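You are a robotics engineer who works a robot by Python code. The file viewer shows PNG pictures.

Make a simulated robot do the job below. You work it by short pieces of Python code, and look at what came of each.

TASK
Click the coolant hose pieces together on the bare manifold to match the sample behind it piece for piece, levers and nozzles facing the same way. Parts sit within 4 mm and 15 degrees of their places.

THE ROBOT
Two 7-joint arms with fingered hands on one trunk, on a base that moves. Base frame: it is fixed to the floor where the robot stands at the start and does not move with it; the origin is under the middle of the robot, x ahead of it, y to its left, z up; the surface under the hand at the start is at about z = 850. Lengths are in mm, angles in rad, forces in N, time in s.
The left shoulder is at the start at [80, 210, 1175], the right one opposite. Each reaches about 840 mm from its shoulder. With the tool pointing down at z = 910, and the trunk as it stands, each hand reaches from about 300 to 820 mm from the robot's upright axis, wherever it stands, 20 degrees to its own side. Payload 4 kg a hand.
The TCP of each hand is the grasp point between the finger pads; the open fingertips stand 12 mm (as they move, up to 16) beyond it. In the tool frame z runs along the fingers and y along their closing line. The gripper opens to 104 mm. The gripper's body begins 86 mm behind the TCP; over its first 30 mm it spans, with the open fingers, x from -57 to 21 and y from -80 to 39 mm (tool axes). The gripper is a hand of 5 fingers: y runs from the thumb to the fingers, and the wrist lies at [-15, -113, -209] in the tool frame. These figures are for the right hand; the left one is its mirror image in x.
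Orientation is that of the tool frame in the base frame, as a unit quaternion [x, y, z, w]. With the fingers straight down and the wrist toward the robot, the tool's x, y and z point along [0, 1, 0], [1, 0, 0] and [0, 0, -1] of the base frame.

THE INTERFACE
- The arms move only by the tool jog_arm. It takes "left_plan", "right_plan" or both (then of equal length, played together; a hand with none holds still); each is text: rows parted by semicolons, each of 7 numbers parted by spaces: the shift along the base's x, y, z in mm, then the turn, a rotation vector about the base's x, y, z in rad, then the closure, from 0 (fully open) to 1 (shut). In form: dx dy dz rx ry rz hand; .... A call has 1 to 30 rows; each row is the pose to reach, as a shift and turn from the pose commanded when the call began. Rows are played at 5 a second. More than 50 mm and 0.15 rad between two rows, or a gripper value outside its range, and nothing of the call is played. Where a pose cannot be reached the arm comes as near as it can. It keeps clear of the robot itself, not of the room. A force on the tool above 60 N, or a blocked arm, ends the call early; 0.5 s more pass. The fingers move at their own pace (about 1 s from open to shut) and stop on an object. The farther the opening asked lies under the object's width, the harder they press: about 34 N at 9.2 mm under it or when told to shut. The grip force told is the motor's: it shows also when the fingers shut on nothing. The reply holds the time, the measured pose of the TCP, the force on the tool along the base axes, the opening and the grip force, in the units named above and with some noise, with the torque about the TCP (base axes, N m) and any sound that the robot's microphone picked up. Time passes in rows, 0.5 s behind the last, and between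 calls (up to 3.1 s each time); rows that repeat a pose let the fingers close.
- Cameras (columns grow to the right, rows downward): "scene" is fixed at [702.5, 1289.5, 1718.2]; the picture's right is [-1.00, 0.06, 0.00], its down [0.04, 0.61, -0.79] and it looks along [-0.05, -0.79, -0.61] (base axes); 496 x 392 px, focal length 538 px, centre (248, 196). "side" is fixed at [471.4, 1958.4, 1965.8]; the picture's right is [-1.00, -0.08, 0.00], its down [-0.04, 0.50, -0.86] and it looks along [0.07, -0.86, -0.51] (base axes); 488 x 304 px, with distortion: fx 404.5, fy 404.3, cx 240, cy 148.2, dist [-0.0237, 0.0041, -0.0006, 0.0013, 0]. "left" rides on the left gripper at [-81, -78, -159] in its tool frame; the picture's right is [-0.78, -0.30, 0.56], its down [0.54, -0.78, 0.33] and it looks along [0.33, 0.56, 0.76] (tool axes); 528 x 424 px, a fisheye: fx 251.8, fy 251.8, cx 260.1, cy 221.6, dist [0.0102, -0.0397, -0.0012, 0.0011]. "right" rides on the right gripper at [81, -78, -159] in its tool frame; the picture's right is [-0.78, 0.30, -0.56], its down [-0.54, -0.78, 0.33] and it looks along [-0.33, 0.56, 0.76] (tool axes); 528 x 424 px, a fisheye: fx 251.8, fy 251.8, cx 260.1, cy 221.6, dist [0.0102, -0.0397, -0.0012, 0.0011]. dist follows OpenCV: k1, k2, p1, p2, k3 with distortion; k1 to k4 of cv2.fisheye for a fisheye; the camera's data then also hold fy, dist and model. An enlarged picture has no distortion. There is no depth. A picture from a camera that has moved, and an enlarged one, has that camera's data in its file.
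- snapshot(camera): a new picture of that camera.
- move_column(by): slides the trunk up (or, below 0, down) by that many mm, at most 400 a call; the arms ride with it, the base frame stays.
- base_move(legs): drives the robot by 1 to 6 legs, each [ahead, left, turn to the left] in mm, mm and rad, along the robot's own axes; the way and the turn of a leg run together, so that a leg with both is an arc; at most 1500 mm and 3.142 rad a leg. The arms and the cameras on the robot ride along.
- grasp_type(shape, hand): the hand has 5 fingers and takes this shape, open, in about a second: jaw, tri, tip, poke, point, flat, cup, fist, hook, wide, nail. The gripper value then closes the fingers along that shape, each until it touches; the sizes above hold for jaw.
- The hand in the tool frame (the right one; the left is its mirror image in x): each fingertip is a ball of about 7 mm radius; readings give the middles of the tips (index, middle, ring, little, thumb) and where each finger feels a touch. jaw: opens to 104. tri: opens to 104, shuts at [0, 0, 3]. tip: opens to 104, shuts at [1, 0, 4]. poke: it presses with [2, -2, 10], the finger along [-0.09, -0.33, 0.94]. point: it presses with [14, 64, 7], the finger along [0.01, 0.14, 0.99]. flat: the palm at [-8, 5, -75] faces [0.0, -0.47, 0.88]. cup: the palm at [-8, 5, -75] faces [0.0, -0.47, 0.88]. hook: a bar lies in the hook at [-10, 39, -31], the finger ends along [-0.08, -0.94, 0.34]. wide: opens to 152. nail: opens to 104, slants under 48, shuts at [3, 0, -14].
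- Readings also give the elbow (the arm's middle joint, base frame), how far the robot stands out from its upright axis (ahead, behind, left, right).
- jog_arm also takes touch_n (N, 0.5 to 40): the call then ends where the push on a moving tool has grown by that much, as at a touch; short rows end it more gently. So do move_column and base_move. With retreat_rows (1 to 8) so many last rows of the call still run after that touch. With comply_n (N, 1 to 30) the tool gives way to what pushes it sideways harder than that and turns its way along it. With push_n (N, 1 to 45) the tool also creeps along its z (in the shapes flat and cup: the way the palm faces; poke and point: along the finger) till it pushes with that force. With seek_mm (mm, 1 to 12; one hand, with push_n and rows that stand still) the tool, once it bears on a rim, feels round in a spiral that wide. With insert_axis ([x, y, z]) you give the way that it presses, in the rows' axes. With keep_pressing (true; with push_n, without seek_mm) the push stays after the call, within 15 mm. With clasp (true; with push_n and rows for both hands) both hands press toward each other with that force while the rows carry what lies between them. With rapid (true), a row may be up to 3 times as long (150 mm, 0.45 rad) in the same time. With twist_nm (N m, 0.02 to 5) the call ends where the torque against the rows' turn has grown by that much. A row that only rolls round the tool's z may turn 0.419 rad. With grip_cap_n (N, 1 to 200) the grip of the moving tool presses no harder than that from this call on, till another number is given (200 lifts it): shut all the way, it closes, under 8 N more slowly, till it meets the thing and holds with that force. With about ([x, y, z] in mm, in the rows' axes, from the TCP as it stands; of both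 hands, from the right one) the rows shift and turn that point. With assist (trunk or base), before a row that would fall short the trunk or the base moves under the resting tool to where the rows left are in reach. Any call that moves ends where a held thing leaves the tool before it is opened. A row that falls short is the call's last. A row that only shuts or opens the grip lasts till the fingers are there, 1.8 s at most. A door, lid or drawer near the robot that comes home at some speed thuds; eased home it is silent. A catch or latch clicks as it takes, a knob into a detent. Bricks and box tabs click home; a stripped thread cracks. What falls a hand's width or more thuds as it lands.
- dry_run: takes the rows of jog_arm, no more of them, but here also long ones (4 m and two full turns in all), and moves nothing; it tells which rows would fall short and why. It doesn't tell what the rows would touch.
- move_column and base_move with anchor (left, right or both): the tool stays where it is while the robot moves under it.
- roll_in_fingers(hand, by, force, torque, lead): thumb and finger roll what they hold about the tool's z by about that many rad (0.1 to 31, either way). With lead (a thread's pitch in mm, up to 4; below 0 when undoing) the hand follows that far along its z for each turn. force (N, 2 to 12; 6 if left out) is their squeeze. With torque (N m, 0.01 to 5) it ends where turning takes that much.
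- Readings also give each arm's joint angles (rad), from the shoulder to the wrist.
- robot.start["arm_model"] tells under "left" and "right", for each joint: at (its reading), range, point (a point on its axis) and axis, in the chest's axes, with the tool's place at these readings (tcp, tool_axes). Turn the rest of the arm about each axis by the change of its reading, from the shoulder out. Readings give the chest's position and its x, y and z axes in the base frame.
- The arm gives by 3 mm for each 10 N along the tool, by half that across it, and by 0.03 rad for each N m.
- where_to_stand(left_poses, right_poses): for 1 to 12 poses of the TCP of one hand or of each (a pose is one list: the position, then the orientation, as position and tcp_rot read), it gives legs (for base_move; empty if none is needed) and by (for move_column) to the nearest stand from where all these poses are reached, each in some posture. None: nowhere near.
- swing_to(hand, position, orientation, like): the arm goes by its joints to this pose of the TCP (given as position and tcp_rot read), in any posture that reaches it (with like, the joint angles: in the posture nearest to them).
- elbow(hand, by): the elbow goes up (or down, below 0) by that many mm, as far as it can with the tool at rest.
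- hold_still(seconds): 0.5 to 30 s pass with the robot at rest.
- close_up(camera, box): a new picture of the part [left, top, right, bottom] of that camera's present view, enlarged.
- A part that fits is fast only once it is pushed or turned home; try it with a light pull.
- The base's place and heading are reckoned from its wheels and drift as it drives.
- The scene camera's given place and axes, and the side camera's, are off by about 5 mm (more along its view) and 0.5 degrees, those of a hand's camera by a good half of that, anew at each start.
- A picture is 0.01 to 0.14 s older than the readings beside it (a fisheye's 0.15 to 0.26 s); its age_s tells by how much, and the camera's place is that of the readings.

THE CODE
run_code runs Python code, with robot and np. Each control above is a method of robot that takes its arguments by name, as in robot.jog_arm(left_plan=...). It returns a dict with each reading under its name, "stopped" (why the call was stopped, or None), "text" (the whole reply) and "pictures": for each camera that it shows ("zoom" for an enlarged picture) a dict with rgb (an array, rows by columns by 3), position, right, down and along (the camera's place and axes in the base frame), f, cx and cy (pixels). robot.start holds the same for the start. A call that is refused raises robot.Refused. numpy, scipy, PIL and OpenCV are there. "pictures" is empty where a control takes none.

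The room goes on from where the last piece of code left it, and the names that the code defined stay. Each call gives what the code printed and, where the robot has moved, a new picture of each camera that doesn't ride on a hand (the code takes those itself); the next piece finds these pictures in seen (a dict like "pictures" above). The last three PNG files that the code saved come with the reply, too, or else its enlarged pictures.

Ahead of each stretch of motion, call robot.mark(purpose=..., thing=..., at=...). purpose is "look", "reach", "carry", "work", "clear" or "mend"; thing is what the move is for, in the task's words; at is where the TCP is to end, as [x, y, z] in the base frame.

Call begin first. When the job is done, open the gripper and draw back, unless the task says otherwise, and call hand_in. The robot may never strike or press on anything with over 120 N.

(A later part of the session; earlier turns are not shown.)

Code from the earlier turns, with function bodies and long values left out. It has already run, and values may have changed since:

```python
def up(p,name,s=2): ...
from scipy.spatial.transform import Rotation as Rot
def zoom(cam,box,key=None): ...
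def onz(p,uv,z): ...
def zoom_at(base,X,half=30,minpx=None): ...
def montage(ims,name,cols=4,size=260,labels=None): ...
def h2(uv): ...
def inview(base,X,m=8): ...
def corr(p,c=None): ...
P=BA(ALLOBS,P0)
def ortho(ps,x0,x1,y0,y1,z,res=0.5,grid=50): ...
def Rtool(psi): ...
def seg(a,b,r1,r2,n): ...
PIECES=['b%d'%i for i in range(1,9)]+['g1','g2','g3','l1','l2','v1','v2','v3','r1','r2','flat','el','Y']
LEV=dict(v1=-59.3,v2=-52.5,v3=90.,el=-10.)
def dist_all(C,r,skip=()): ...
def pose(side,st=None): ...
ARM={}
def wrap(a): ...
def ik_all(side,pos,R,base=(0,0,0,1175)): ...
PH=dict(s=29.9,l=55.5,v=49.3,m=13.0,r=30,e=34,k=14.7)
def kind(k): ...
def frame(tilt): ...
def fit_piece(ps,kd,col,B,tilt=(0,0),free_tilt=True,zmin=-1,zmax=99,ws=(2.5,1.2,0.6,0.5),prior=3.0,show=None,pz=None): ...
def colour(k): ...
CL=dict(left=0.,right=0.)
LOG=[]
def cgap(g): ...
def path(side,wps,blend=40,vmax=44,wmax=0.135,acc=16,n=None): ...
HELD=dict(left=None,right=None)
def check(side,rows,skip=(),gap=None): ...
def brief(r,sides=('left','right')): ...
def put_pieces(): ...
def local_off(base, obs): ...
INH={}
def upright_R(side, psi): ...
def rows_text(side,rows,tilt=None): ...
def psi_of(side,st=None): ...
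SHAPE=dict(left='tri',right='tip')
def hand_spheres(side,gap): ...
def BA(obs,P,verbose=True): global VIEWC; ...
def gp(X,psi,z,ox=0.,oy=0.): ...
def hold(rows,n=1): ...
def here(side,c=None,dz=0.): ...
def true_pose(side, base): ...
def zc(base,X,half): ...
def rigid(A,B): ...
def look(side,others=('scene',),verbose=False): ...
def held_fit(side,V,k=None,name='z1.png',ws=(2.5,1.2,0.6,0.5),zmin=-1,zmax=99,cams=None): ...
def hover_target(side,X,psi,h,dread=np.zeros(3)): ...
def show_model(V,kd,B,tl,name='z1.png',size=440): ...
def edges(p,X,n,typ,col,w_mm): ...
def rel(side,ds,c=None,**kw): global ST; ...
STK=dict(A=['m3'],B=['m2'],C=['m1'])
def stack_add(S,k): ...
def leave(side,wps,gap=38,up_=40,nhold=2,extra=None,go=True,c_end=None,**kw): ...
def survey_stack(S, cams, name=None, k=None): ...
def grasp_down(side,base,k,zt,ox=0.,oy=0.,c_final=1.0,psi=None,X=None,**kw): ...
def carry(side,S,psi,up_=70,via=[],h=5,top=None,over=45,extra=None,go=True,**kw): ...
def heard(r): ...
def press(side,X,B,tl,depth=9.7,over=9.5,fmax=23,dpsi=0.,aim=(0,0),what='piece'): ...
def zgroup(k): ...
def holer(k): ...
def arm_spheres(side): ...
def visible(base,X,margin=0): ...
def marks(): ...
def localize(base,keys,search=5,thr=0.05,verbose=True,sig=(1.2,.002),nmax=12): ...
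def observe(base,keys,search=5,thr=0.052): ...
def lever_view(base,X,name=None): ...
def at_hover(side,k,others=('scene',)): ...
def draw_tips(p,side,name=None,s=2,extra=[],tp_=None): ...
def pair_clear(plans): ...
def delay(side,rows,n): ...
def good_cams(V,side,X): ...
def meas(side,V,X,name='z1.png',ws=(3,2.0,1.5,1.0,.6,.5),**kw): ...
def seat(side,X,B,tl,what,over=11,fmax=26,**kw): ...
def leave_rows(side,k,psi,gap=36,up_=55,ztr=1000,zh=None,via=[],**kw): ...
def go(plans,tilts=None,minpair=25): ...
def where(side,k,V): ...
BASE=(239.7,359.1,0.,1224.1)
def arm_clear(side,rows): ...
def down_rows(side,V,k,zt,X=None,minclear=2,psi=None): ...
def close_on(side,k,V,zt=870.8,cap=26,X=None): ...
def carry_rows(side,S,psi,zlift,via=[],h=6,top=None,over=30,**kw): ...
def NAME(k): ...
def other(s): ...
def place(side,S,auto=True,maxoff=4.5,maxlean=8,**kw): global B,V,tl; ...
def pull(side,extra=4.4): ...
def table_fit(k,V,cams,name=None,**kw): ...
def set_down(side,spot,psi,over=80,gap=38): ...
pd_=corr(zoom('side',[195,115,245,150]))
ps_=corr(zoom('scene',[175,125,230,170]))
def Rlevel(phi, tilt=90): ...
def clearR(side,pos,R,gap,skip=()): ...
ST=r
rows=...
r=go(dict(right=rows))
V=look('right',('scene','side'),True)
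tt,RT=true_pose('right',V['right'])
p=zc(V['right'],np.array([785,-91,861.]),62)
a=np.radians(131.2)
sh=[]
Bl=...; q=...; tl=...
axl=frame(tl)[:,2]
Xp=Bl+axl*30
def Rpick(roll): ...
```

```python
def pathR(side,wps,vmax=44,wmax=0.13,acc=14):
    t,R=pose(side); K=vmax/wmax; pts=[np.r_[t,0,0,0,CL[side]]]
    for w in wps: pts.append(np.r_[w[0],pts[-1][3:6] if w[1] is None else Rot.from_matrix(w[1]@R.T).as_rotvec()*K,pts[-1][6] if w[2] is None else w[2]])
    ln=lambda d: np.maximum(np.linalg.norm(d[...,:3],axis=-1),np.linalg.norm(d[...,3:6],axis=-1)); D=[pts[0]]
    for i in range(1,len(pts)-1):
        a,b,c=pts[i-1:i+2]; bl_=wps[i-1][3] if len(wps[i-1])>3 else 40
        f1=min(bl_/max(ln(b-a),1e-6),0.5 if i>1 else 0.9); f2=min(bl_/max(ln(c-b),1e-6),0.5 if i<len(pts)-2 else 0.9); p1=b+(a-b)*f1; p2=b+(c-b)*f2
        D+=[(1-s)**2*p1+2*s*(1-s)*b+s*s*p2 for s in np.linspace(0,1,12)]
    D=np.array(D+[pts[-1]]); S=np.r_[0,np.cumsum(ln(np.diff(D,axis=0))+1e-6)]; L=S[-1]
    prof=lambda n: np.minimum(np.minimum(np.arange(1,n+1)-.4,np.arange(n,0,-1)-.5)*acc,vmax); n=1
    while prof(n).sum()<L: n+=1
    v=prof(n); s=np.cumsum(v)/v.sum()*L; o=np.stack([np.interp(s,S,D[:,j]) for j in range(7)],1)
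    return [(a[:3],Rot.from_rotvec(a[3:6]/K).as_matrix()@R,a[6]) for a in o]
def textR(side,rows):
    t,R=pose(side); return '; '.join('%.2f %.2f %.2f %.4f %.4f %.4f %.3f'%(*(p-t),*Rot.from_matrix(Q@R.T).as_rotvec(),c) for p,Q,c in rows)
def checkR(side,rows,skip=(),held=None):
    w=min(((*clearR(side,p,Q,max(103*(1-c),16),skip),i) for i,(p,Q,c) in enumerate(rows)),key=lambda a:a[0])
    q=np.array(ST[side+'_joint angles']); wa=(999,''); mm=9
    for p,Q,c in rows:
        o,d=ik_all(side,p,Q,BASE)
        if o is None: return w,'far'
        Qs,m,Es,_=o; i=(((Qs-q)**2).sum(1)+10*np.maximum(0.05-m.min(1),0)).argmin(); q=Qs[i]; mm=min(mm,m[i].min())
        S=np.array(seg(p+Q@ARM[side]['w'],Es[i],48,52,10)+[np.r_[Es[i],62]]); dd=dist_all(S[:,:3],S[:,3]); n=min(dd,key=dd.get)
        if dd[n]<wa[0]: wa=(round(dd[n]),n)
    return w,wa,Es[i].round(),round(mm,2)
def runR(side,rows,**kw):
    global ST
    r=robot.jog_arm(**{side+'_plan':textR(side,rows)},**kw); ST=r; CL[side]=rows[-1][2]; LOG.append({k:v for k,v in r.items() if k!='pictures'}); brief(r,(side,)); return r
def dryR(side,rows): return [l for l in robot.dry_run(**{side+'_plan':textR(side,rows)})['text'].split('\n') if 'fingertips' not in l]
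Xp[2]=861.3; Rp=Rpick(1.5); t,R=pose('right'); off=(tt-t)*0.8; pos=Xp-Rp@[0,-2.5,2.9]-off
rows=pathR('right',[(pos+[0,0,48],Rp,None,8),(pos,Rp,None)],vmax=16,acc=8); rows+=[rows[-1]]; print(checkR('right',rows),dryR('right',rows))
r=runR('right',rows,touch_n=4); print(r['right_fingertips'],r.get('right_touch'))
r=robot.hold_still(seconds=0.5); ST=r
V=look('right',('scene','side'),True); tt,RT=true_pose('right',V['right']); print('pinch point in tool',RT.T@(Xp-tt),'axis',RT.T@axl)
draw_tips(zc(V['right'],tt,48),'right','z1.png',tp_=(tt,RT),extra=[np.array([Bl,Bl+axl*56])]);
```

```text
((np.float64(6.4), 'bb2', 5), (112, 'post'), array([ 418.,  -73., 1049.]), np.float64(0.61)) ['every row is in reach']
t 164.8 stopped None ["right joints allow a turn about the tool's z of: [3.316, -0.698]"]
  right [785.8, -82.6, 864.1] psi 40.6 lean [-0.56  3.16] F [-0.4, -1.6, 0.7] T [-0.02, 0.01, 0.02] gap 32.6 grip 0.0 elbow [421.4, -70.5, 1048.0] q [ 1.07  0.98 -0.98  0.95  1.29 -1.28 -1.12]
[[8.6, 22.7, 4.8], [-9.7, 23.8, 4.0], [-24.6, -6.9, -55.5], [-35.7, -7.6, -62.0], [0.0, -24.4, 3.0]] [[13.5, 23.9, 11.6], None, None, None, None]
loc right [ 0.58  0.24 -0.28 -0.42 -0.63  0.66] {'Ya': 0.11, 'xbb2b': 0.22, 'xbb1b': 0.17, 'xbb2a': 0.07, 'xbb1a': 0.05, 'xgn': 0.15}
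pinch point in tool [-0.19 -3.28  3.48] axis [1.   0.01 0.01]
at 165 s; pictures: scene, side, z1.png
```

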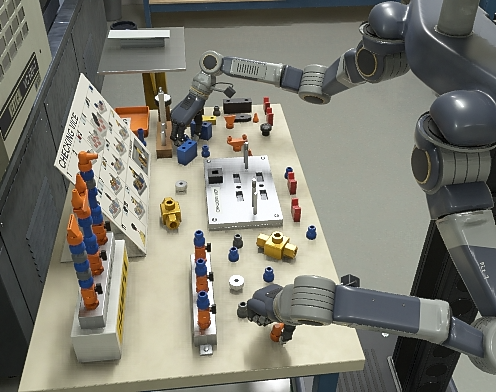

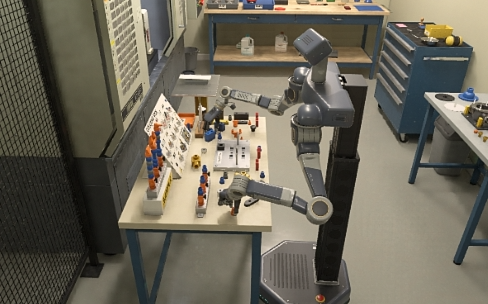

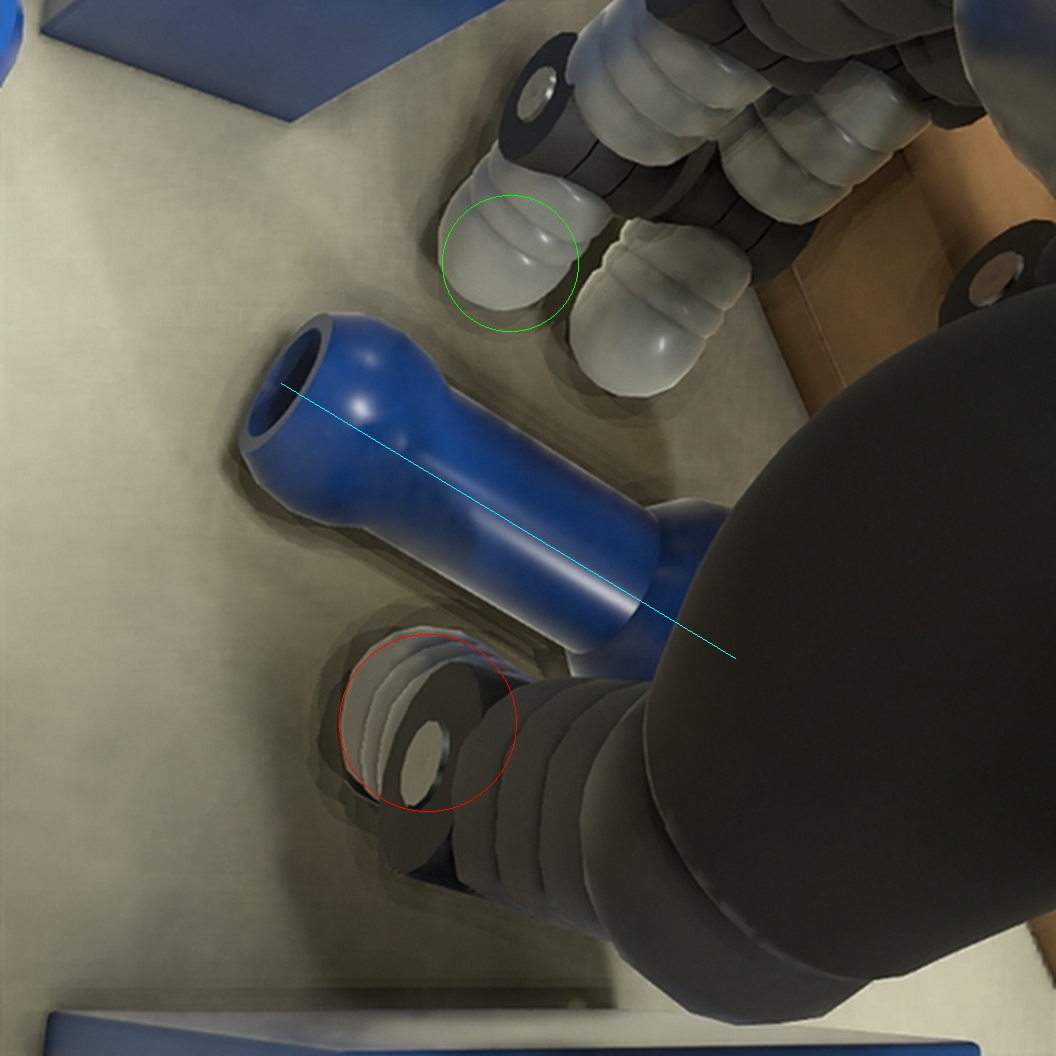

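```python
d=RT@np.array([0,-1.8,0])+[0,0,0.2]
r=rel('right',[d*0.5,d,d],[0.78,0.86,1.0],grip_cap_n=18); print(r['right_fingertips'],r.get('right_touch'))
tc=r.get('right_touch'); assert tc and tc[0] and tc[1] and tc[4]
r=rel('right',[(0,0,4),(0,0,12),(0,0,25),(0,0,42),(0,0,55),(0,0,60),(0,0,60),(0,0,60),(0,0,60)]); print(r['right_fingertips'],r.get('right_touch'))
def frameinv(a):
    a=a/np.linalg.norm(a); n=np.hypot(a[0],a[1]); return np.arctan2(n,a[2])*a[:2]/max(n,1e-9)
def held_fit(side,V,k=None,name='z1.png',ws=(2.5,1.2,0.6,0.5),zmin=-1,zmax=99,cams=None):
    k=k or HELD[side][0]; kd=kind(k); tt,RT=true_pose(side,V[side]); B=tt+RT@INH[side][0]; a=RT@INH[side][1]; a/=np.linalg.norm(a); M=B+a*PH[kd]/2
    ps=[zc(b,M,PH[kd]/2+14) for c,b in V.items() if (cams is None or c in cams) and inview(corr(b),B,14)]
    sh=[]; B2,tl,q=fit_piece(ps,kd,colour(k),B,tilt=frameinv(a),show=sh,zmax=zmax,zmin=zmin,ws=ws)
    INH[side]=(RT.T@(B2-tt),RT.T@frame(tl)[:,2])
    print('held',k,'bottom',B2,'lean',np.degrees(tl),'in tool',INH[side][0],np.degrees(INH[side][1]),q,'true-read',tt-pose(side)[0])
    if name: montage(sh,name,cols=len(sh),size=330)
    return B2,tl
INH['right']=(np.array([-30.2,0,3.2]),np.array([1.,0,0])); HELD['right']=('l1',10,13)
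V=look('right',('scene','side')); B,tl=held_fit('right',V,ws=(3,2,1.2,.6,.5)); tt,RT=true_pose('right',V['right']); draw_tips(zc(V['right'],tt,48),'right','z2.png',tp_=(tt,RT));
```

```text
t 167.5 | None | [] [785.5, -84.1, 863.2] F [-0.1, -1.0, 0.9] None gap 12.4 17.5
[[7.6, 12.5, 3.8], [-9.0, 11.6, 2.9], [-24.7, -6.5, -62.5], [-35.6, -7.2, -67.9], [1.1, -11.9, 2.2]] [[7.8, 7.9, 2.2], [-7.1, 6.8, 2.5], None, None, [0.1, -7.3, 2.1]]
t 169.5 | None | [] [785.5, -84.0, 924.5] F [-0.3, -0.3, 0.0] [-0.09, 0.07, -0.14] gap 12.8 17.8
[[7.7, 13.4, 3.3], [-9.0, 11.6, 2.9], [-25.1, -5.4, -66.1], [-36.9, -5.7, -71.5], [-0.4, -12.3, 2.0]] [[8.3, 8.4, 2.4], [-8.3, 6.9, 2.9], None, None, [-0.1, -6.8, 1.1]]
held l1 bottom [ 803.54 -106.75  924.46] lean [-58.05  73.58] in tool [-28.98   0.33   1.17] [57.25  2.29  0.71] [(68, 156), (89, 159), (62, 157)] true-read [-1.04 -0.9  -0.36]
at 170 s; pictures: scene, side, z1.png, z2.png
```

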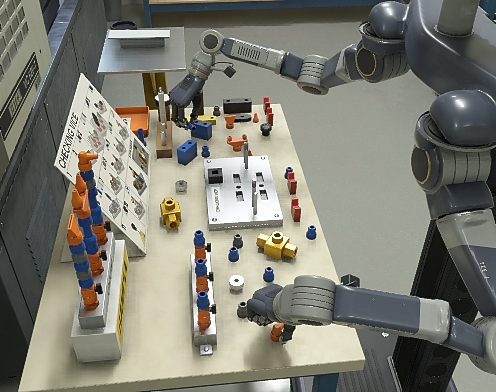

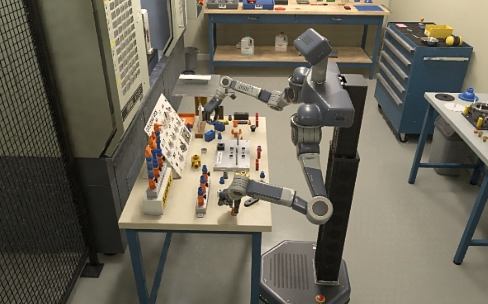

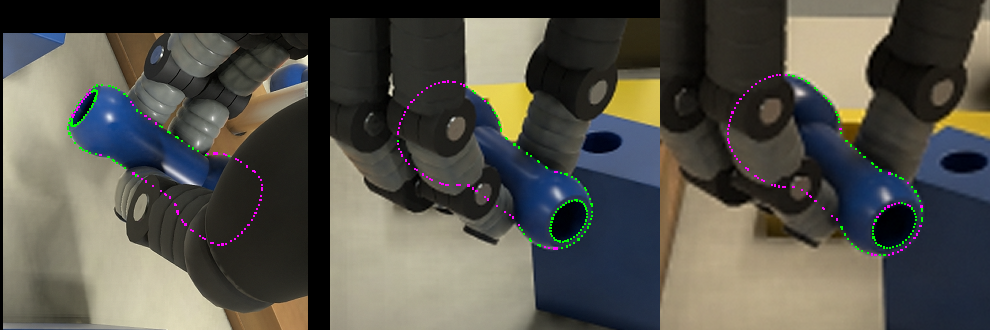

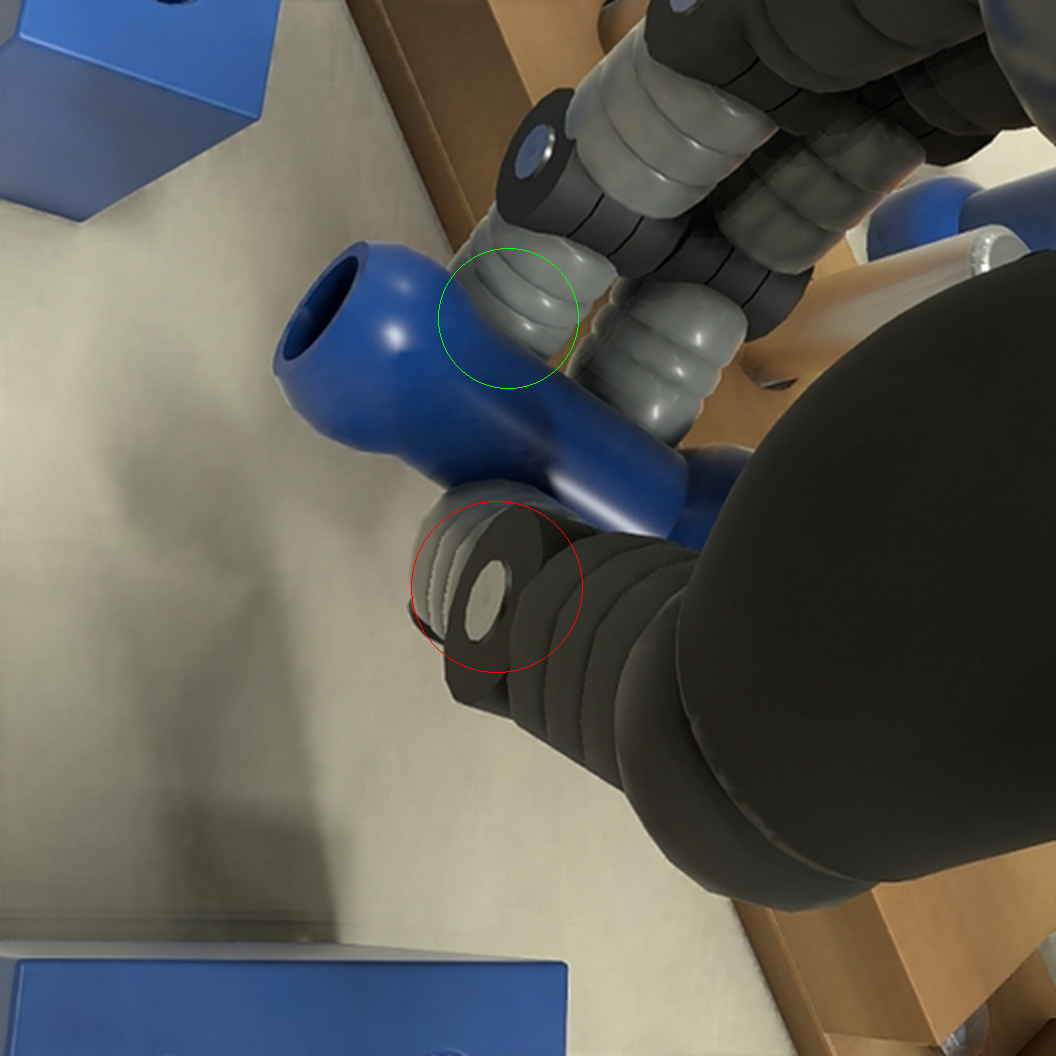

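```python
def upR(side,R):
    a=R@INH[side][1]; a/=np.linalg.norm(a); ax=np.cross(a,[0,0,1.]); n=np.linalg.norm(ax); return Rot.from_rotvec(ax/n*np.arcsin(n)).as_matrix()@R
for phi in (115,122,130):
    Rf=upR('right',Rlevel(phi)); X=P[STK['C'][-1]]; pos=X+[0,0,7]-Rf@INH['right'][0]; t,R=pose('right')
    rows=pathR('right',[(np.array([778,-75,1030.]),R,None,45),(pos+[0,-10,50],Rf,None,25),(pos,Rf,None)],vmax=38,wmax=0.12); rows+=[rows[-1]]*3
    low=rows[:-3]+[(pos-[0,0,20],Rf,1.0)]
    print(phi,len(rows),checkR('right',low,skip=('SC',)),dryR('right',rows))
```

```text
115 23 ((np.float64(30.3), 'post', 0), (9, 'red2'), array([443., 122., 953.]), np.float64(0.32)) ['every row is in reach']
122 23 ((np.float64(26.1), 'br1', 20), (16, 'red2'), array([470., 129., 966.]), np.float64(0.29)) ['every row is in reach']
130 23 ((np.float64(14.4), 'br1', 20), (16, 'br1'), array([502., 141., 988.]), np.float64(0.26)) ['every row is in reach']
at 170 s; pictures: scene, side
```

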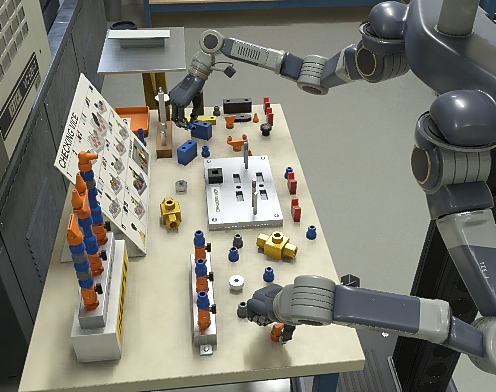

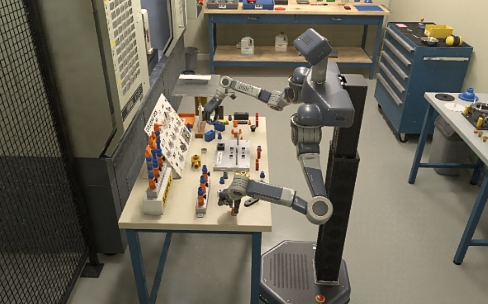

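```python
phi=120; Rf=upR('right',Rlevel(phi)); pos=X+[0,0,65]-Rf@INH['right'][0]
rows=pathR('right',[(np.array([778,-75,1040.]),R,None,50),(pos,Rf,None)],vmax=38,wmax=0.12); rows+=[rows[-1]]*2
print(checkR('right',rows),dryR('right',rows))
robot.mark(purpose='carry',thing='long blue piece onto the right hose',at=list(pos-[0,0,75]))
r=runR('right',rows); print(r['right_fingertips'],r.get('right_touch'))
V=look('right',('scene','side'),True); B,tl=held_fit('right',V,ws=(3,2,1.2,.6,.5))
low=pathR('right',[(pos-[0,0,78],Rf,None)],vmax=16); print(checkR('right',low,skip=('SC',)))
```

```text
((np.float64(30.3), 'post', 0), (20, 'red2'), array([473., 119., 969.]), np.float64(0.29)) ['every row is in reach']
t 174.6 stopped None ["right joints allow a turn about the tool's z of: [2.094, -1.222]"]
  right [744.9, 440.9, 1064.4] psi 31.8 lean [ 28.48 -49.71] F [-0.5, 0.4, -0.7] T [0.02, 0.01, 0.0] gap 12.8 grip 17.8 elbow [483.3, 84.2, 977.8] q [ 0.31  0.68 -0.75  1.21  1.96 -1.06  0.14]
[[7.7, 13.4, 3.3], [-9.0, 11.6, 2.9], [-24.9, -3.4, -65.4], [-36.9, -5.7, -71.5], [-0.1, -10.9, 2.4]] [[7.9, 8.1, 3.6], [-8.3, 8.2, 2.7], None, None, [-0.1, -7.2, 1.9]]
loc right [-0.44  0.88  0.68  0.32 -0.66 -0.32] {'b3': 0.02, 'xwn': 0.16, 'g2': 0.04}
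held l1 bottom [ 743.98  442.67 1034.77] lean [-0.28  0.04] in tool [-29.16  -0.5    0.73] [57.26  1.78  0.68] [(68, 156), (123, 155), (101, 155)] true-read [-0.88  0.66 -0.48]
((np.float64(30.0), 'br1', 5), (22, 'st1'), array([470., 101., 970.]), np.float64(0.85))
at 175 s; pictures: scene, side, z1.png
```

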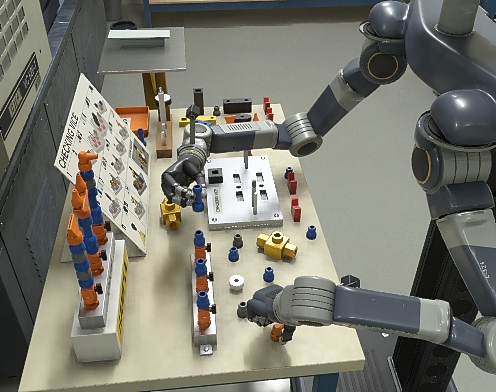

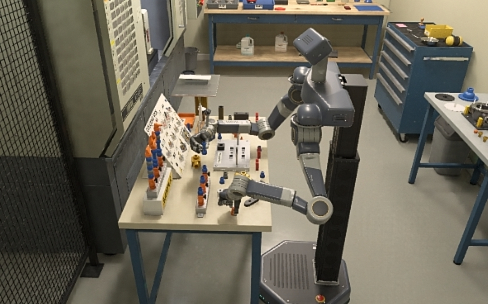

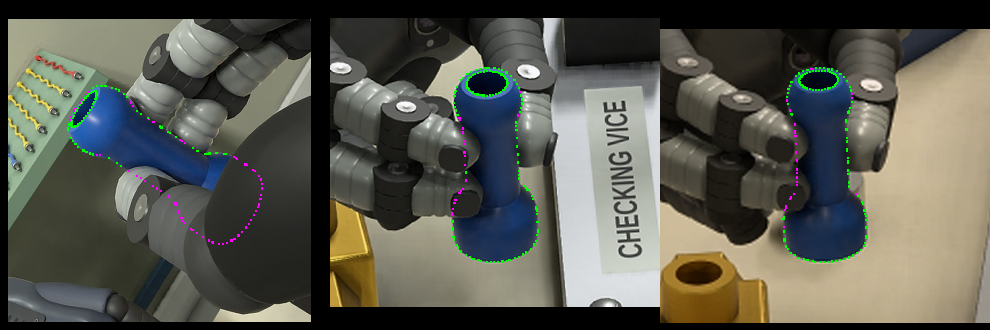

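```python
r=robot.elbow(hand='right',by=60); ST=r; brief(r,('right',))
t,R=pose('right'); d=X+[0,0,6]-B
rows=pathR('right',[(t+d,R,None)],vmax=20,acc=9); rows+=[rows[-1]]*3; print(checkR('right',rows+[(t+d-[0,0,18],R,1.)],skip=('SC',)))
r=runR('right',rows)
V=look('right',('scene','side','left'),True); B,tl=meas('right',V,X)
```

```text
t 175.8 stopped None []
  right [745.2, 440.7, 1064.0] psi 31.8 lean [ 28.48 -49.71] F [0.2, -0.1, -0.2] T [0.02, 0.0, -0.01] gap 12.8 grip 18.0 elbow [516.1, 15.1, 1037.9] q [ 0.52  0.92 -1.31  1.21  2.51 -0.83 -0.08]
((np.float64(31.3), 'br1', 9), (0, 'st1'), array([ 505.,   41., 1016.]), np.float64(0.29))
t 177.7 stopped None ["right joints allow a turn about the tool's z of: [2.094, -0.873]"]
  right [747.9, 438.9, 1005.6] psi 31.8 lean [ 28.48 -49.71] F [0.9, 0.0, -0.2] T [-0.01, 0.0, -0.03] gap 12.8 grip 17.8 elbow [499.7, 37.6, 1009.0] q [ 0.46  0.8  -1.23  1.06  2.46 -0.94 -0.21]
loc right [-0.33  1.19  1.23  0.67 -0.64 -0.56] {'b3': 0.04, 'xwn': 0.19, 'b4': 0.06, 'g2': 0.07, 'xcl1': 0.19}
loc left [ 0.56 -0.98  0.01  0.03 -2.6  -1.58] {'xcl1': 0.33, 'xcl2': 0.16, 'b4': 0.12, 'xwn': 0.15, 'b3': 0.05, 'b6': 0.07, 'g1': 0.03}
held l1 bottom [746.69 441.21 976.62] lean [-0.2  -0.25] in tool [-28.05  -0.48   0.87] [57.27  1.68  0.39] [(77, 156), (120, 155), (88, 154), (60, 149)] true-read [-1.08  1.1  -0.93]
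['right', 'scene', 'side', 'left'] offset [ 0.37 -0.69  6.14]
at 178 s; pictures: scene, side, z1.png
```

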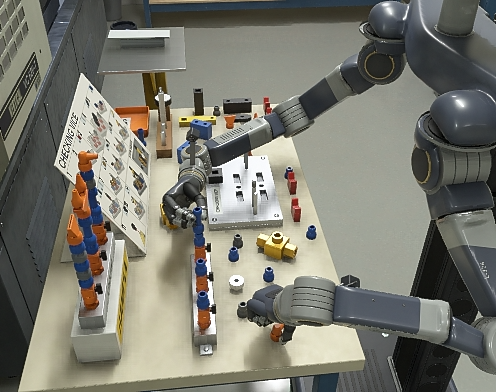

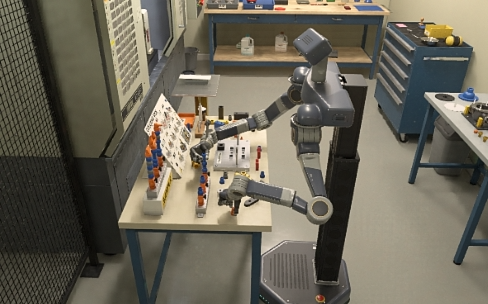

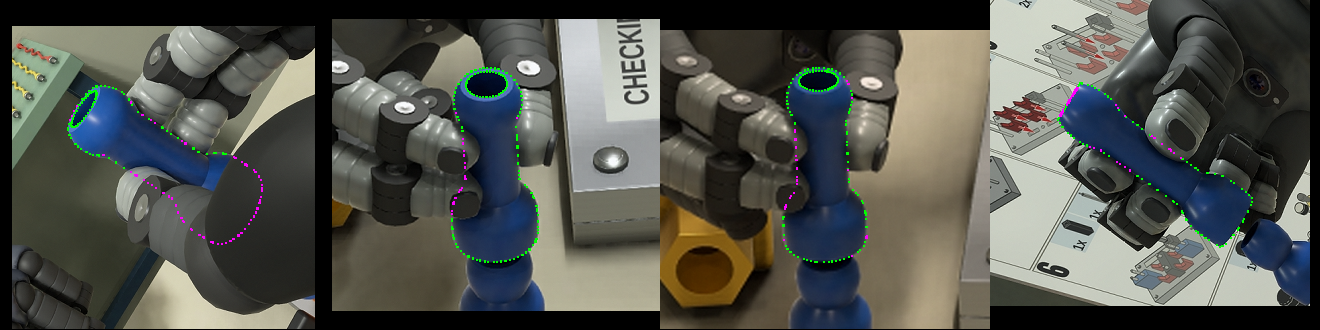

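```python
t,R=pose('right'); o,d=ik_all('right',t-[0,0,17],R,BASE); Q,m,E,_=o; W=t-[0,0,17]+R@ARM['right']['w']
for i in range(72):
    if m[i].min()>0.05 and E[i,1]<150:
        S=np.array(seg(W,E[i],40,45,20)+[np.r_[E[i],60]]); dd=dist_all(S[:,:3],S[:,3]); n=min(dd,key=dd.get); print(E[i].round(),round(dd[n]),n,round(m[i].min(),2),end=' | ')
up(zoom_at(V['scene'],np.array([620,90,980.]),110),'z1.png',1); up(zoom_at(V['left'],np.array([620,90,980.]),130),'z2.png',1)
```

```text
[ 605.   70. 1193.] 45 br1 0.09 | [ 601.   60. 1184.] 45 br1 0.16 | [ 596.   51. 1175.] 45 br1 0.24 | [ 591.   43. 1164.] 45 br1 0.31 | [ 586.   36. 1154.] 45 br1 0.38 | [ 580.   30. 1143.] 45 br1 0.34 | [ 574.   25. 1131.] 45 br1 0.23 | [ 568.   21. 1119.] 45 br1 0.13 | [ 519.   28. 1037.] 12 st1 0.08 | [ 512.   34. 1027.] 9 st1 0.19 | [ 505.   41. 1017.] 7 st1 0.29 | [ 499.   48. 1007.] 7 st1 0.39 | [492.  57. 998.] 8 st1 0.49 | [486.  67. 990.] 12 st1 0.58 | [481.  77. 983.] 17 st1 0.68 | [476.  88. 977.] 22 st1 0.76 | [471. 100. 971.] 29 st1 0.85 | [467. 113. 966.] 23 red2 0.84 | [463. 126. 963.] 18 red2 0.81 | [460. 139. 960.] 16 red2 0.76 |
at 178 s; pictures: z1.png, z2.png
```

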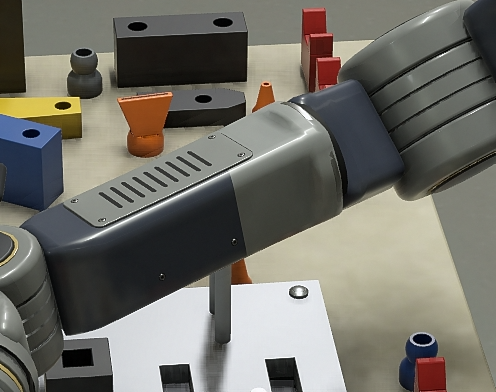

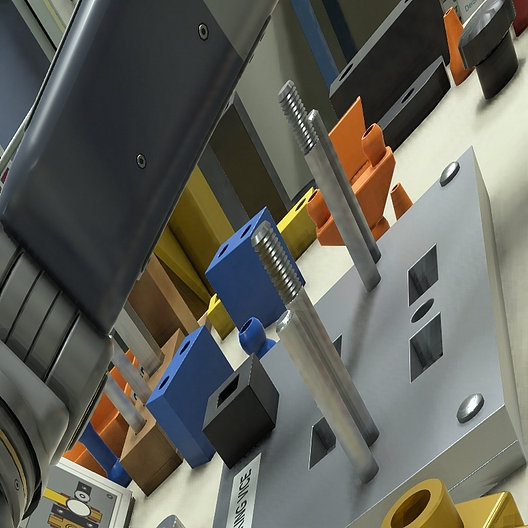

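```python
d=X-B; zh=d[2]-9.7
ds=[(d[0],d[1],z) for z in list(np.linspace(0,zh+2,5)[1:])+list(np.linspace(zh+2,zh-11,7)[1:])]; ds+=ds[-1:]
robot.mark(purpose='work',thing='click the long blue piece home',at=list(pose('right')[0]+[d[0],d[1],zh]))
z0=pose('right')[0][2]; r=rel('right',ds,touch_n=22,grip_cap_n=24); print('home z',z0+zh,r['right_fingertips'],r.get('right_touch'),r['right_elbow'])
V=look('right',('scene','side','left')); B,tl=meas('right',V,X)
```

```text
t 180.1 | None | ['heard: snap'] [748.3, 439.0, 986.0] F [1.1, 1.1, 13.9] None gap 10.3 24.0
home z 989.758635526422 [[9.2, 12.5, 3.7], [-4.8, 11.0, 3.9], [-24.9, -3.4, -65.4], [-36.9, -5.7, -71.5], [3.0, -10.3, 2.7]] [[8.8, 8.4, 3.9], [-5.6, 8.4, 3.4], None, None, [3.5, -5.9, 2.9]] [497.1, 50.8, 1002.7]
held l1 bottom [746.4  441.61 960.72] lean [-0.27 -0.24] in tool [-26.47  -1.19   0.74] [57.25  2.14  0.97] [(82, 156), (115, 155), (88, 154), (91, 150)] true-read [-1.27  1.57  1.19]
['right', 'scene', 'side', 'left'] offset [ 0.08 -0.29 -9.76]
at 180 s; pictures: scene, side, z1.png
```

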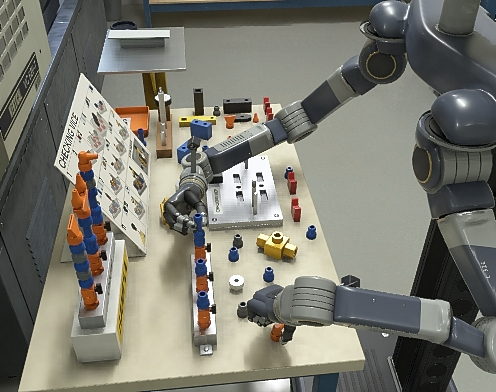

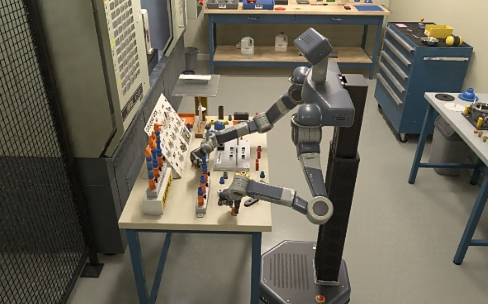

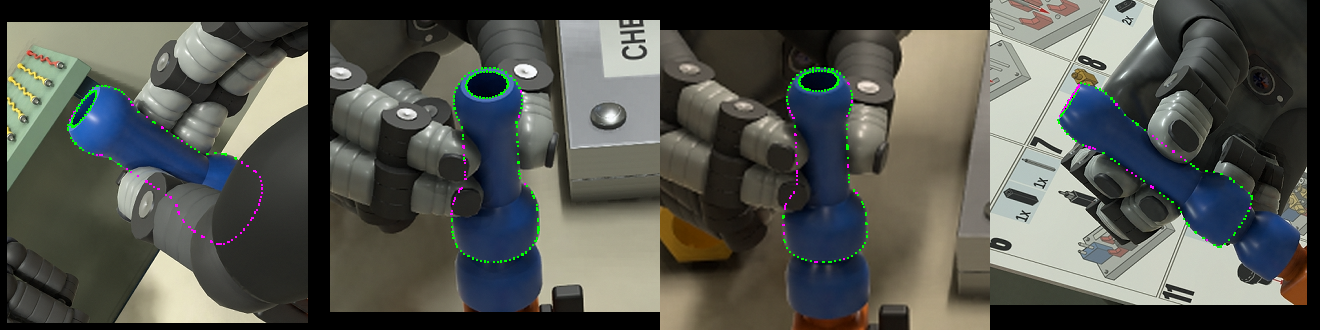

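```python
r=rel('right',[(0,0,z) for z in (5,10,13,15,15,15)])
F=r['right_mean force'][2]
if -4.2<F<-0.9 and 'pop' not in heard(r): r=rel('right',[(0,0,min(3,(F+5.5)*0.8))]*3)
```

```text
t 181.8 | None | ['heard: pop'] [747.6, 439.8, 993.0] F [-0.2, -0.2, -0.5] [0.42, -0.23, -3.08] gap 9.4 24.7
at 182 s; pictures: scene, side
```

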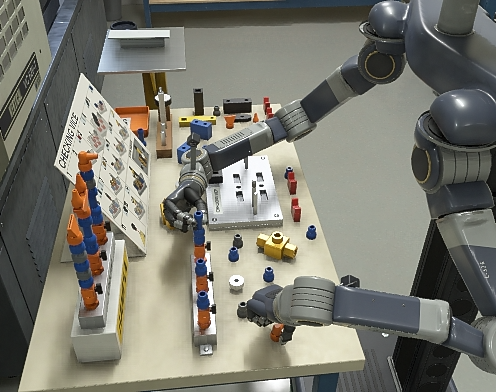

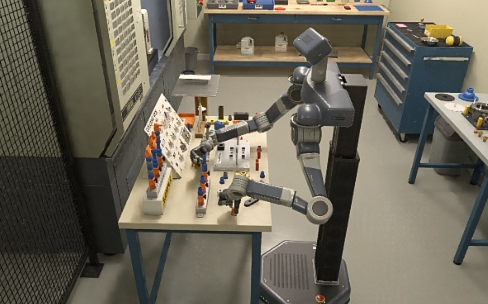

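```python
V=look('right',('scene','side','left')); B,tl=meas('right',V,X); print(ST['right_fingertips'],ST.get('right_touch'))
montage([zc(V[c],P['m1']+[0,0,50],75)['rgb'] for c in ('scene','left')],'z2.png',cols=2,size=640)
```

```text
held l1 bottom [745.91 442.14 966.53] lean [-1.38 -0.04] in tool [-27.76   0.61  -0.06] [57.28  0.77  1.25] [(29, 156), (121, 155), (82, 154), (42, 150)] true-read [-2.94  1.36  1.26]
['right', 'scene', 'side', 'left'] offset [-0.42  0.24 -3.95]
[[9.2, 12.5, 3.7], [-4.8, 11.0, 3.9], [-24.9, -3.4, -65.4], [-36.9, -5.7, -71.5], [1.0, -12.8, 2.3]] [[10.9, 7.2, 3.2], [-4.6, 6.8, 2.5], None, None, [1.0, -6.8, 2.6]]
at 182 s; pictures: z1.png, z2.png
```

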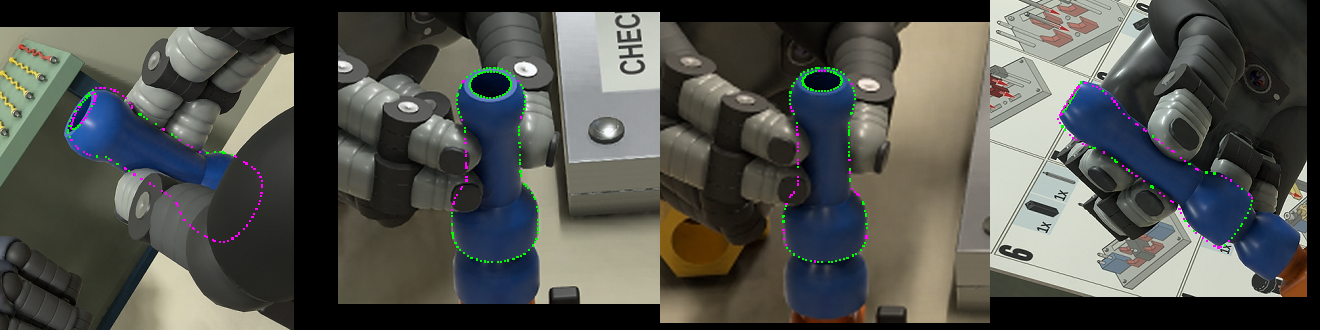

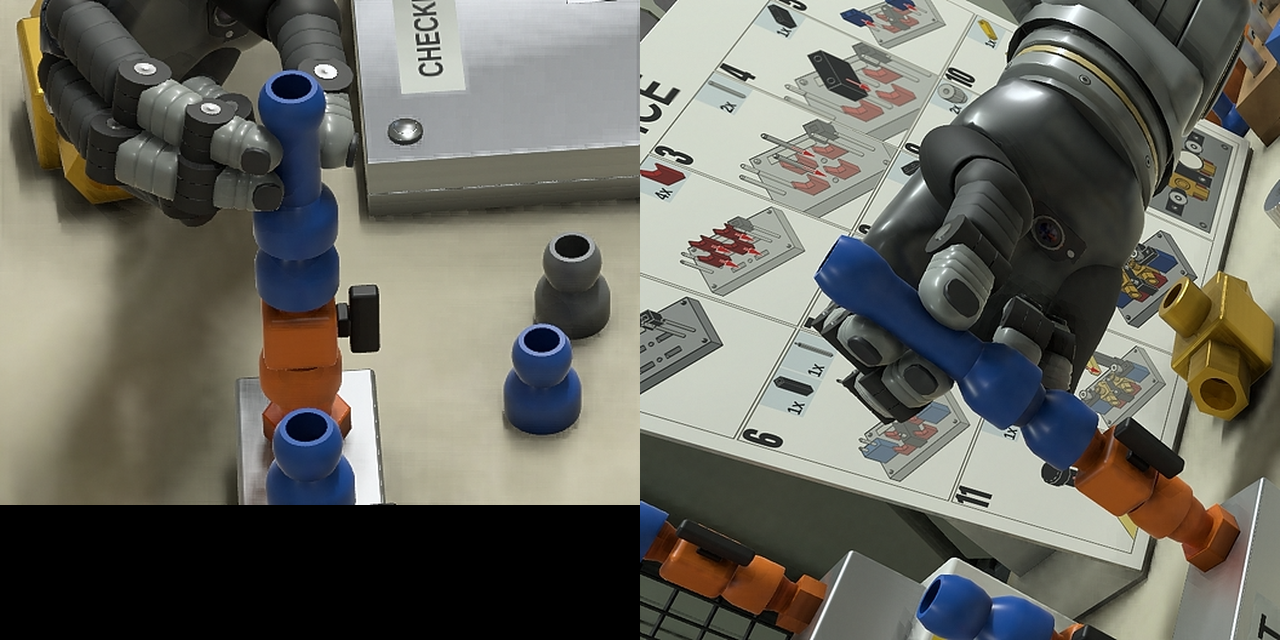

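```python
robot.mark(purpose='mend',thing='long blue piece: lift clear and press again',at=list(pose('right')[0]+[0,0,8]))
d=X-B
r=rel('right',[(0,0,4),(d[0],d[1],8.5)]+[(d[0],d[1],8.5)]*2)
V=look('right',('scene','side','left')); B,tl=meas('right',V,X)
d=X-B; zh=d[2]-9.7
ds=[(d[0],d[1],z) for z in list(np.linspace(0,zh+2,5)[1:])+list(np.linspace(zh+2,zh-15.5,8)[1:])]; ds+=ds[-1:]*2
robot.mark(purpose='work',thing='click the long blue piece home',at=list(pose('right')[0]+[d[0],d[1],zh]))
r=rel('right',ds,touch_n=24,grip_cap_n=28); print(r['right_fingertips'],r.get('right_touch'),r['right_elbow'])
if 'snap' in heard(r):
    Fz=r['right_wrist_force'][2]; a=0.62*Fz; r=rel('right',[(0,0,z) for z in (a/3,2*a/3,a,a+1,a+1,a+1)])
```

```text
t 183.1 | None | [] [747.3, 438.7, 1002.1] F [-0.1, -0.4, -0.3] [0.12, -0.29, -0.23] gap 9.6 23.9
held l1 bottom [744.41 441.84 974.44] lean [3.88 1.96] in tool [-26.07  -1.58   2.82] [56.95  6.29  0.25] [(45, 156), (127, 155), (104, 154), (33, 151)] true-read [-0.78  0.83 -1.57]
['right', 'scene', 'side', 'left'] offset [-1.91 -0.07  3.96]
t 186.0 | stopped in row 9 (right hand): the force on the tool changed by as much as was asked; the commanded pose now lies on the row's line, as far along as the tool got | [] [750.6, 439.0, 996.2] F [0.9, 0.9, 4.0] None gap 10.5 28.1
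[[7.4, 13.7, 3.7], [-8.3, 12.1, 4.0], [-24.9, -3.4, -65.4], [-36.9, -5.7, -71.5], [4.3, -8.8, 1.5]] [[6.6, 10.2, 3.6], [-8.4, 8.7, 3.0], None, None, [4.4, -5.2, 2.2]] [494.7, 51.5, 1000.4]
at 186 s; pictures: scene, side, z1.png
```

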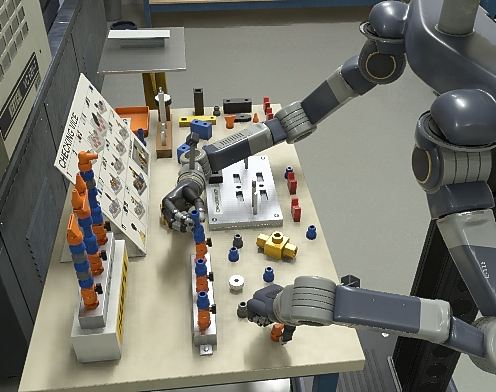

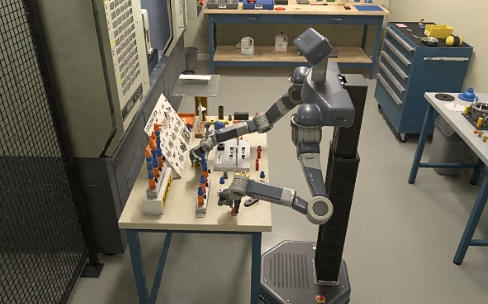

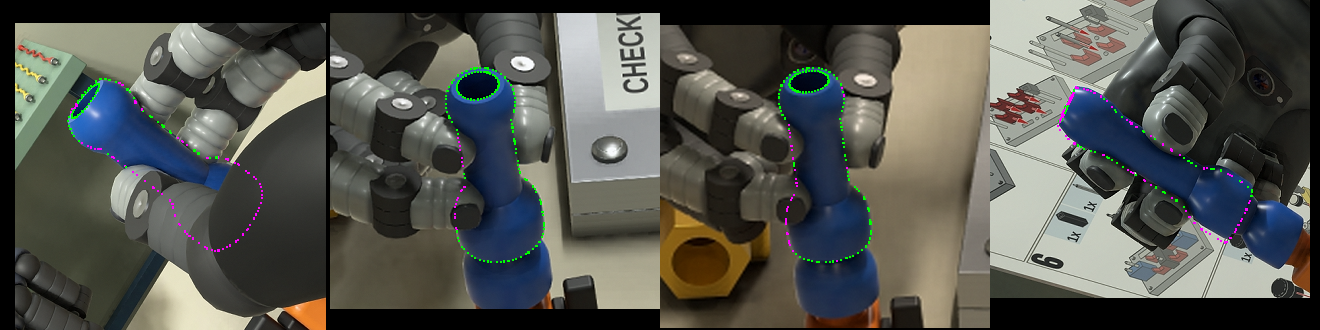

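```python
V=look('right',('scene','side','left'),True)
montage([zc(V[c],P['m1']+[0,0,50],70)['rgb'] for c in ('scene','side','left')],'z1.png',cols=3,size=520)
montage([zc(V[c],P['m1']+[0,0,10],36)['rgb'] for c in ('scene','side','left')],'z2.png',cols=3,size=520)
B,tl=meas('right',V,X,name='z3.png',ws=(4,3,2,1.5,1,.6,.5)); print(ST['right_wrist_force'])
```

```text
loc right [-0.13 -0.08  0.69  0.48  1.66 -1.62] {'b3': 0.04, 'xwn': 0.16, 'g2': 0.08, 'xcl1': 0.2}
loc left [-0.15 -0.16  0.94  0.88 -1.48 -0.77] {'xcl1': 0.26, 'xcl2': 0.19, 'b4': 0.12, 'xwn': 0.14, 'b3': 0.06, 'b6': 0.06, 'g1': 0.03}
held l1 bottom [747.5  441.63 971.61] lean [5.14 2.38] in tool [-24.73  -2.88   2.46] [56.64  8.61  0.83] [(21, 156), (123, 155), (90, 154), (55, 152)] true-read [-0.22  0.78  0.19]
['right', 'scene', 'side', 'left'] offset [ 1.18 -0.27  1.12]
[0.9, 0.9, 4.0]
at 186 s; pictures: z1.png, z2.png, z3.png
```

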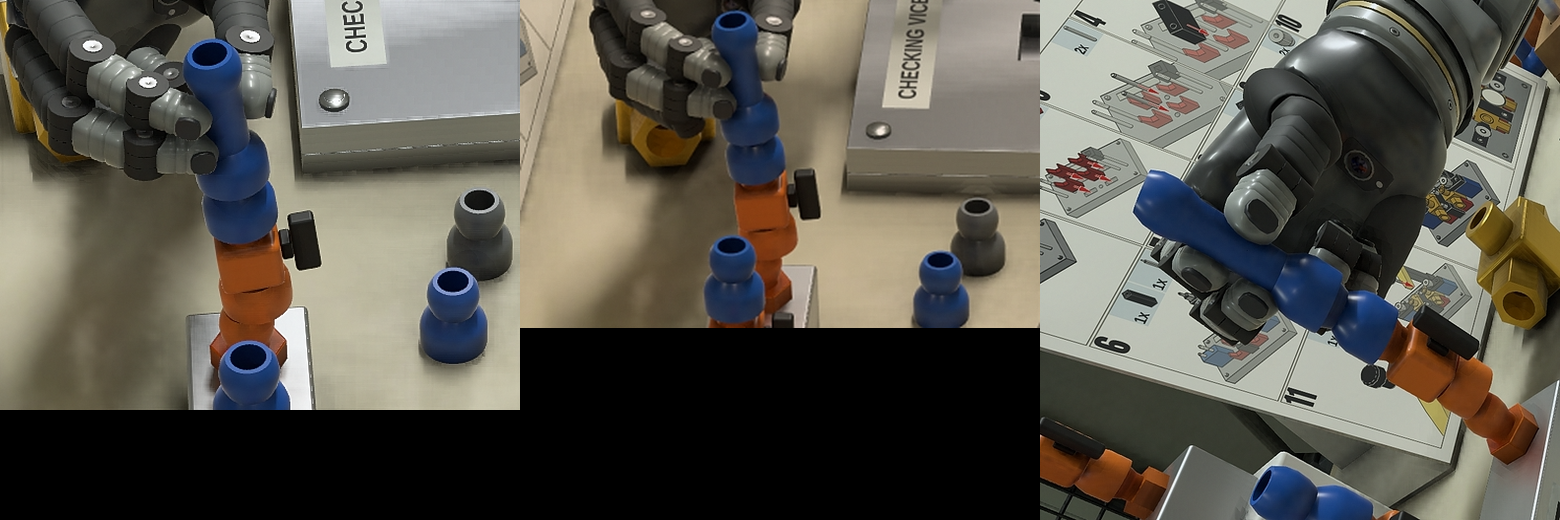

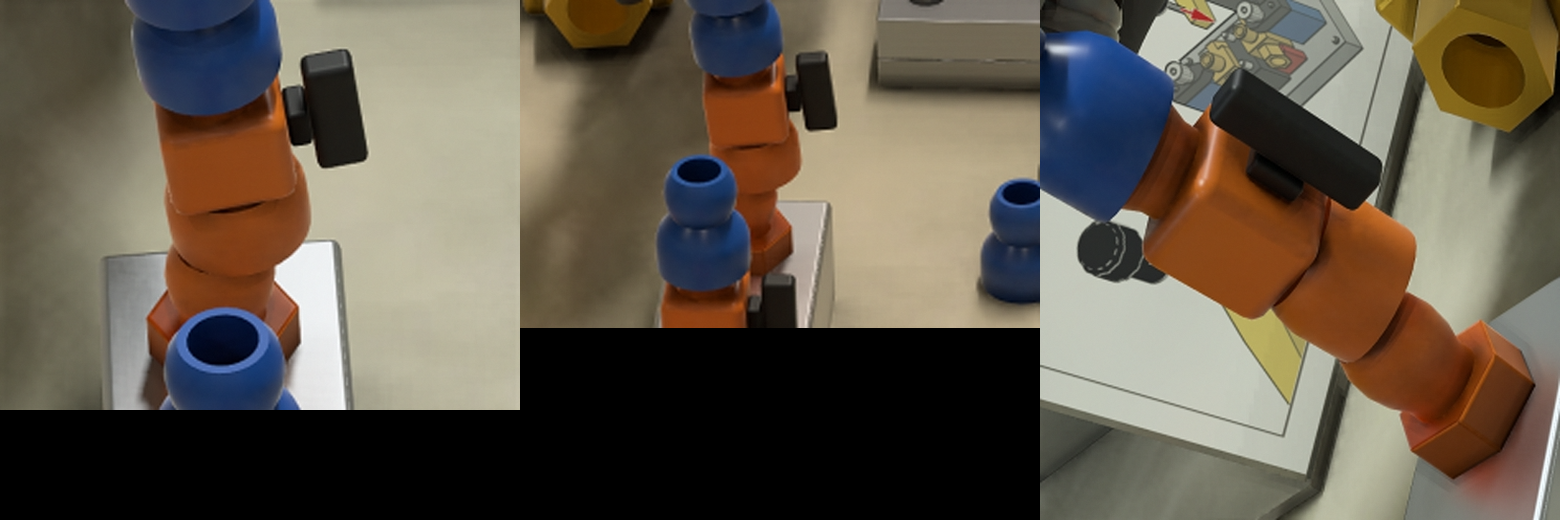

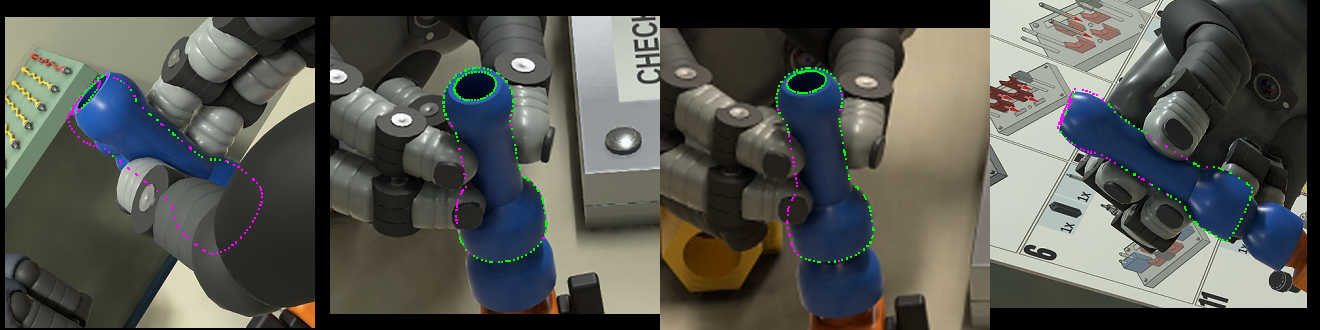

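```python
def meas_asm(V,B0,a0,name='z1.png'):
    cams=[c for c in ('scene','side','left') if c in V]; sh=[]
    Bv,tv,q=fit_piece([zc(V[c],B0+a0*22,40) for c in cams],'v','o',B0,tilt=frameinv(a0),zmax=14,ws=(3,2,1.2,.6,.5),show=sh,free_tilt=False)
    Bl_,tl_,q2=fit_piece([zc(V[c],B0+a0*88,44) for c in cams],'l','b',Bv+a0*60.4,tilt=frameinv(a0),ws=(3,2,1.2,.6,.5),show=sh)
    top=Bl_+frame(tl_)[:,2]*55.8; a=(top-Bv)/np.linalg.norm(top-Bv); montage(sh,name,cols=3,size=330)
    print('valve rim',Bv,'off port',Bv-P['m1'],'length',np.linalg.norm(top-Bv).round(1),'lean',np.degrees(a[:2]),'long lean',np.degrees(tl_),q,q2); return Bv,a
a0=frame(tl)[:,2]; Bv,av=meas_asm(V,B-a0*60.4,a0)
ims=[lever_view(V[c],Bv+av*35.5) for c in ('scene','left')]; montage(ims,'z2.png',cols=2,size=640)
```

```text
valve rim [742.2  438.55 911.29] off port [-4.12 -3.35  1.2 ] length 116.6 lean [5.06 2.74] long lean [5.14 2.39] [(44, 57), (30, 50), (29, 41)] [(123, 155), (97, 154), (62, 152)]
at 186 s; pictures: z1.png, z2.png
```

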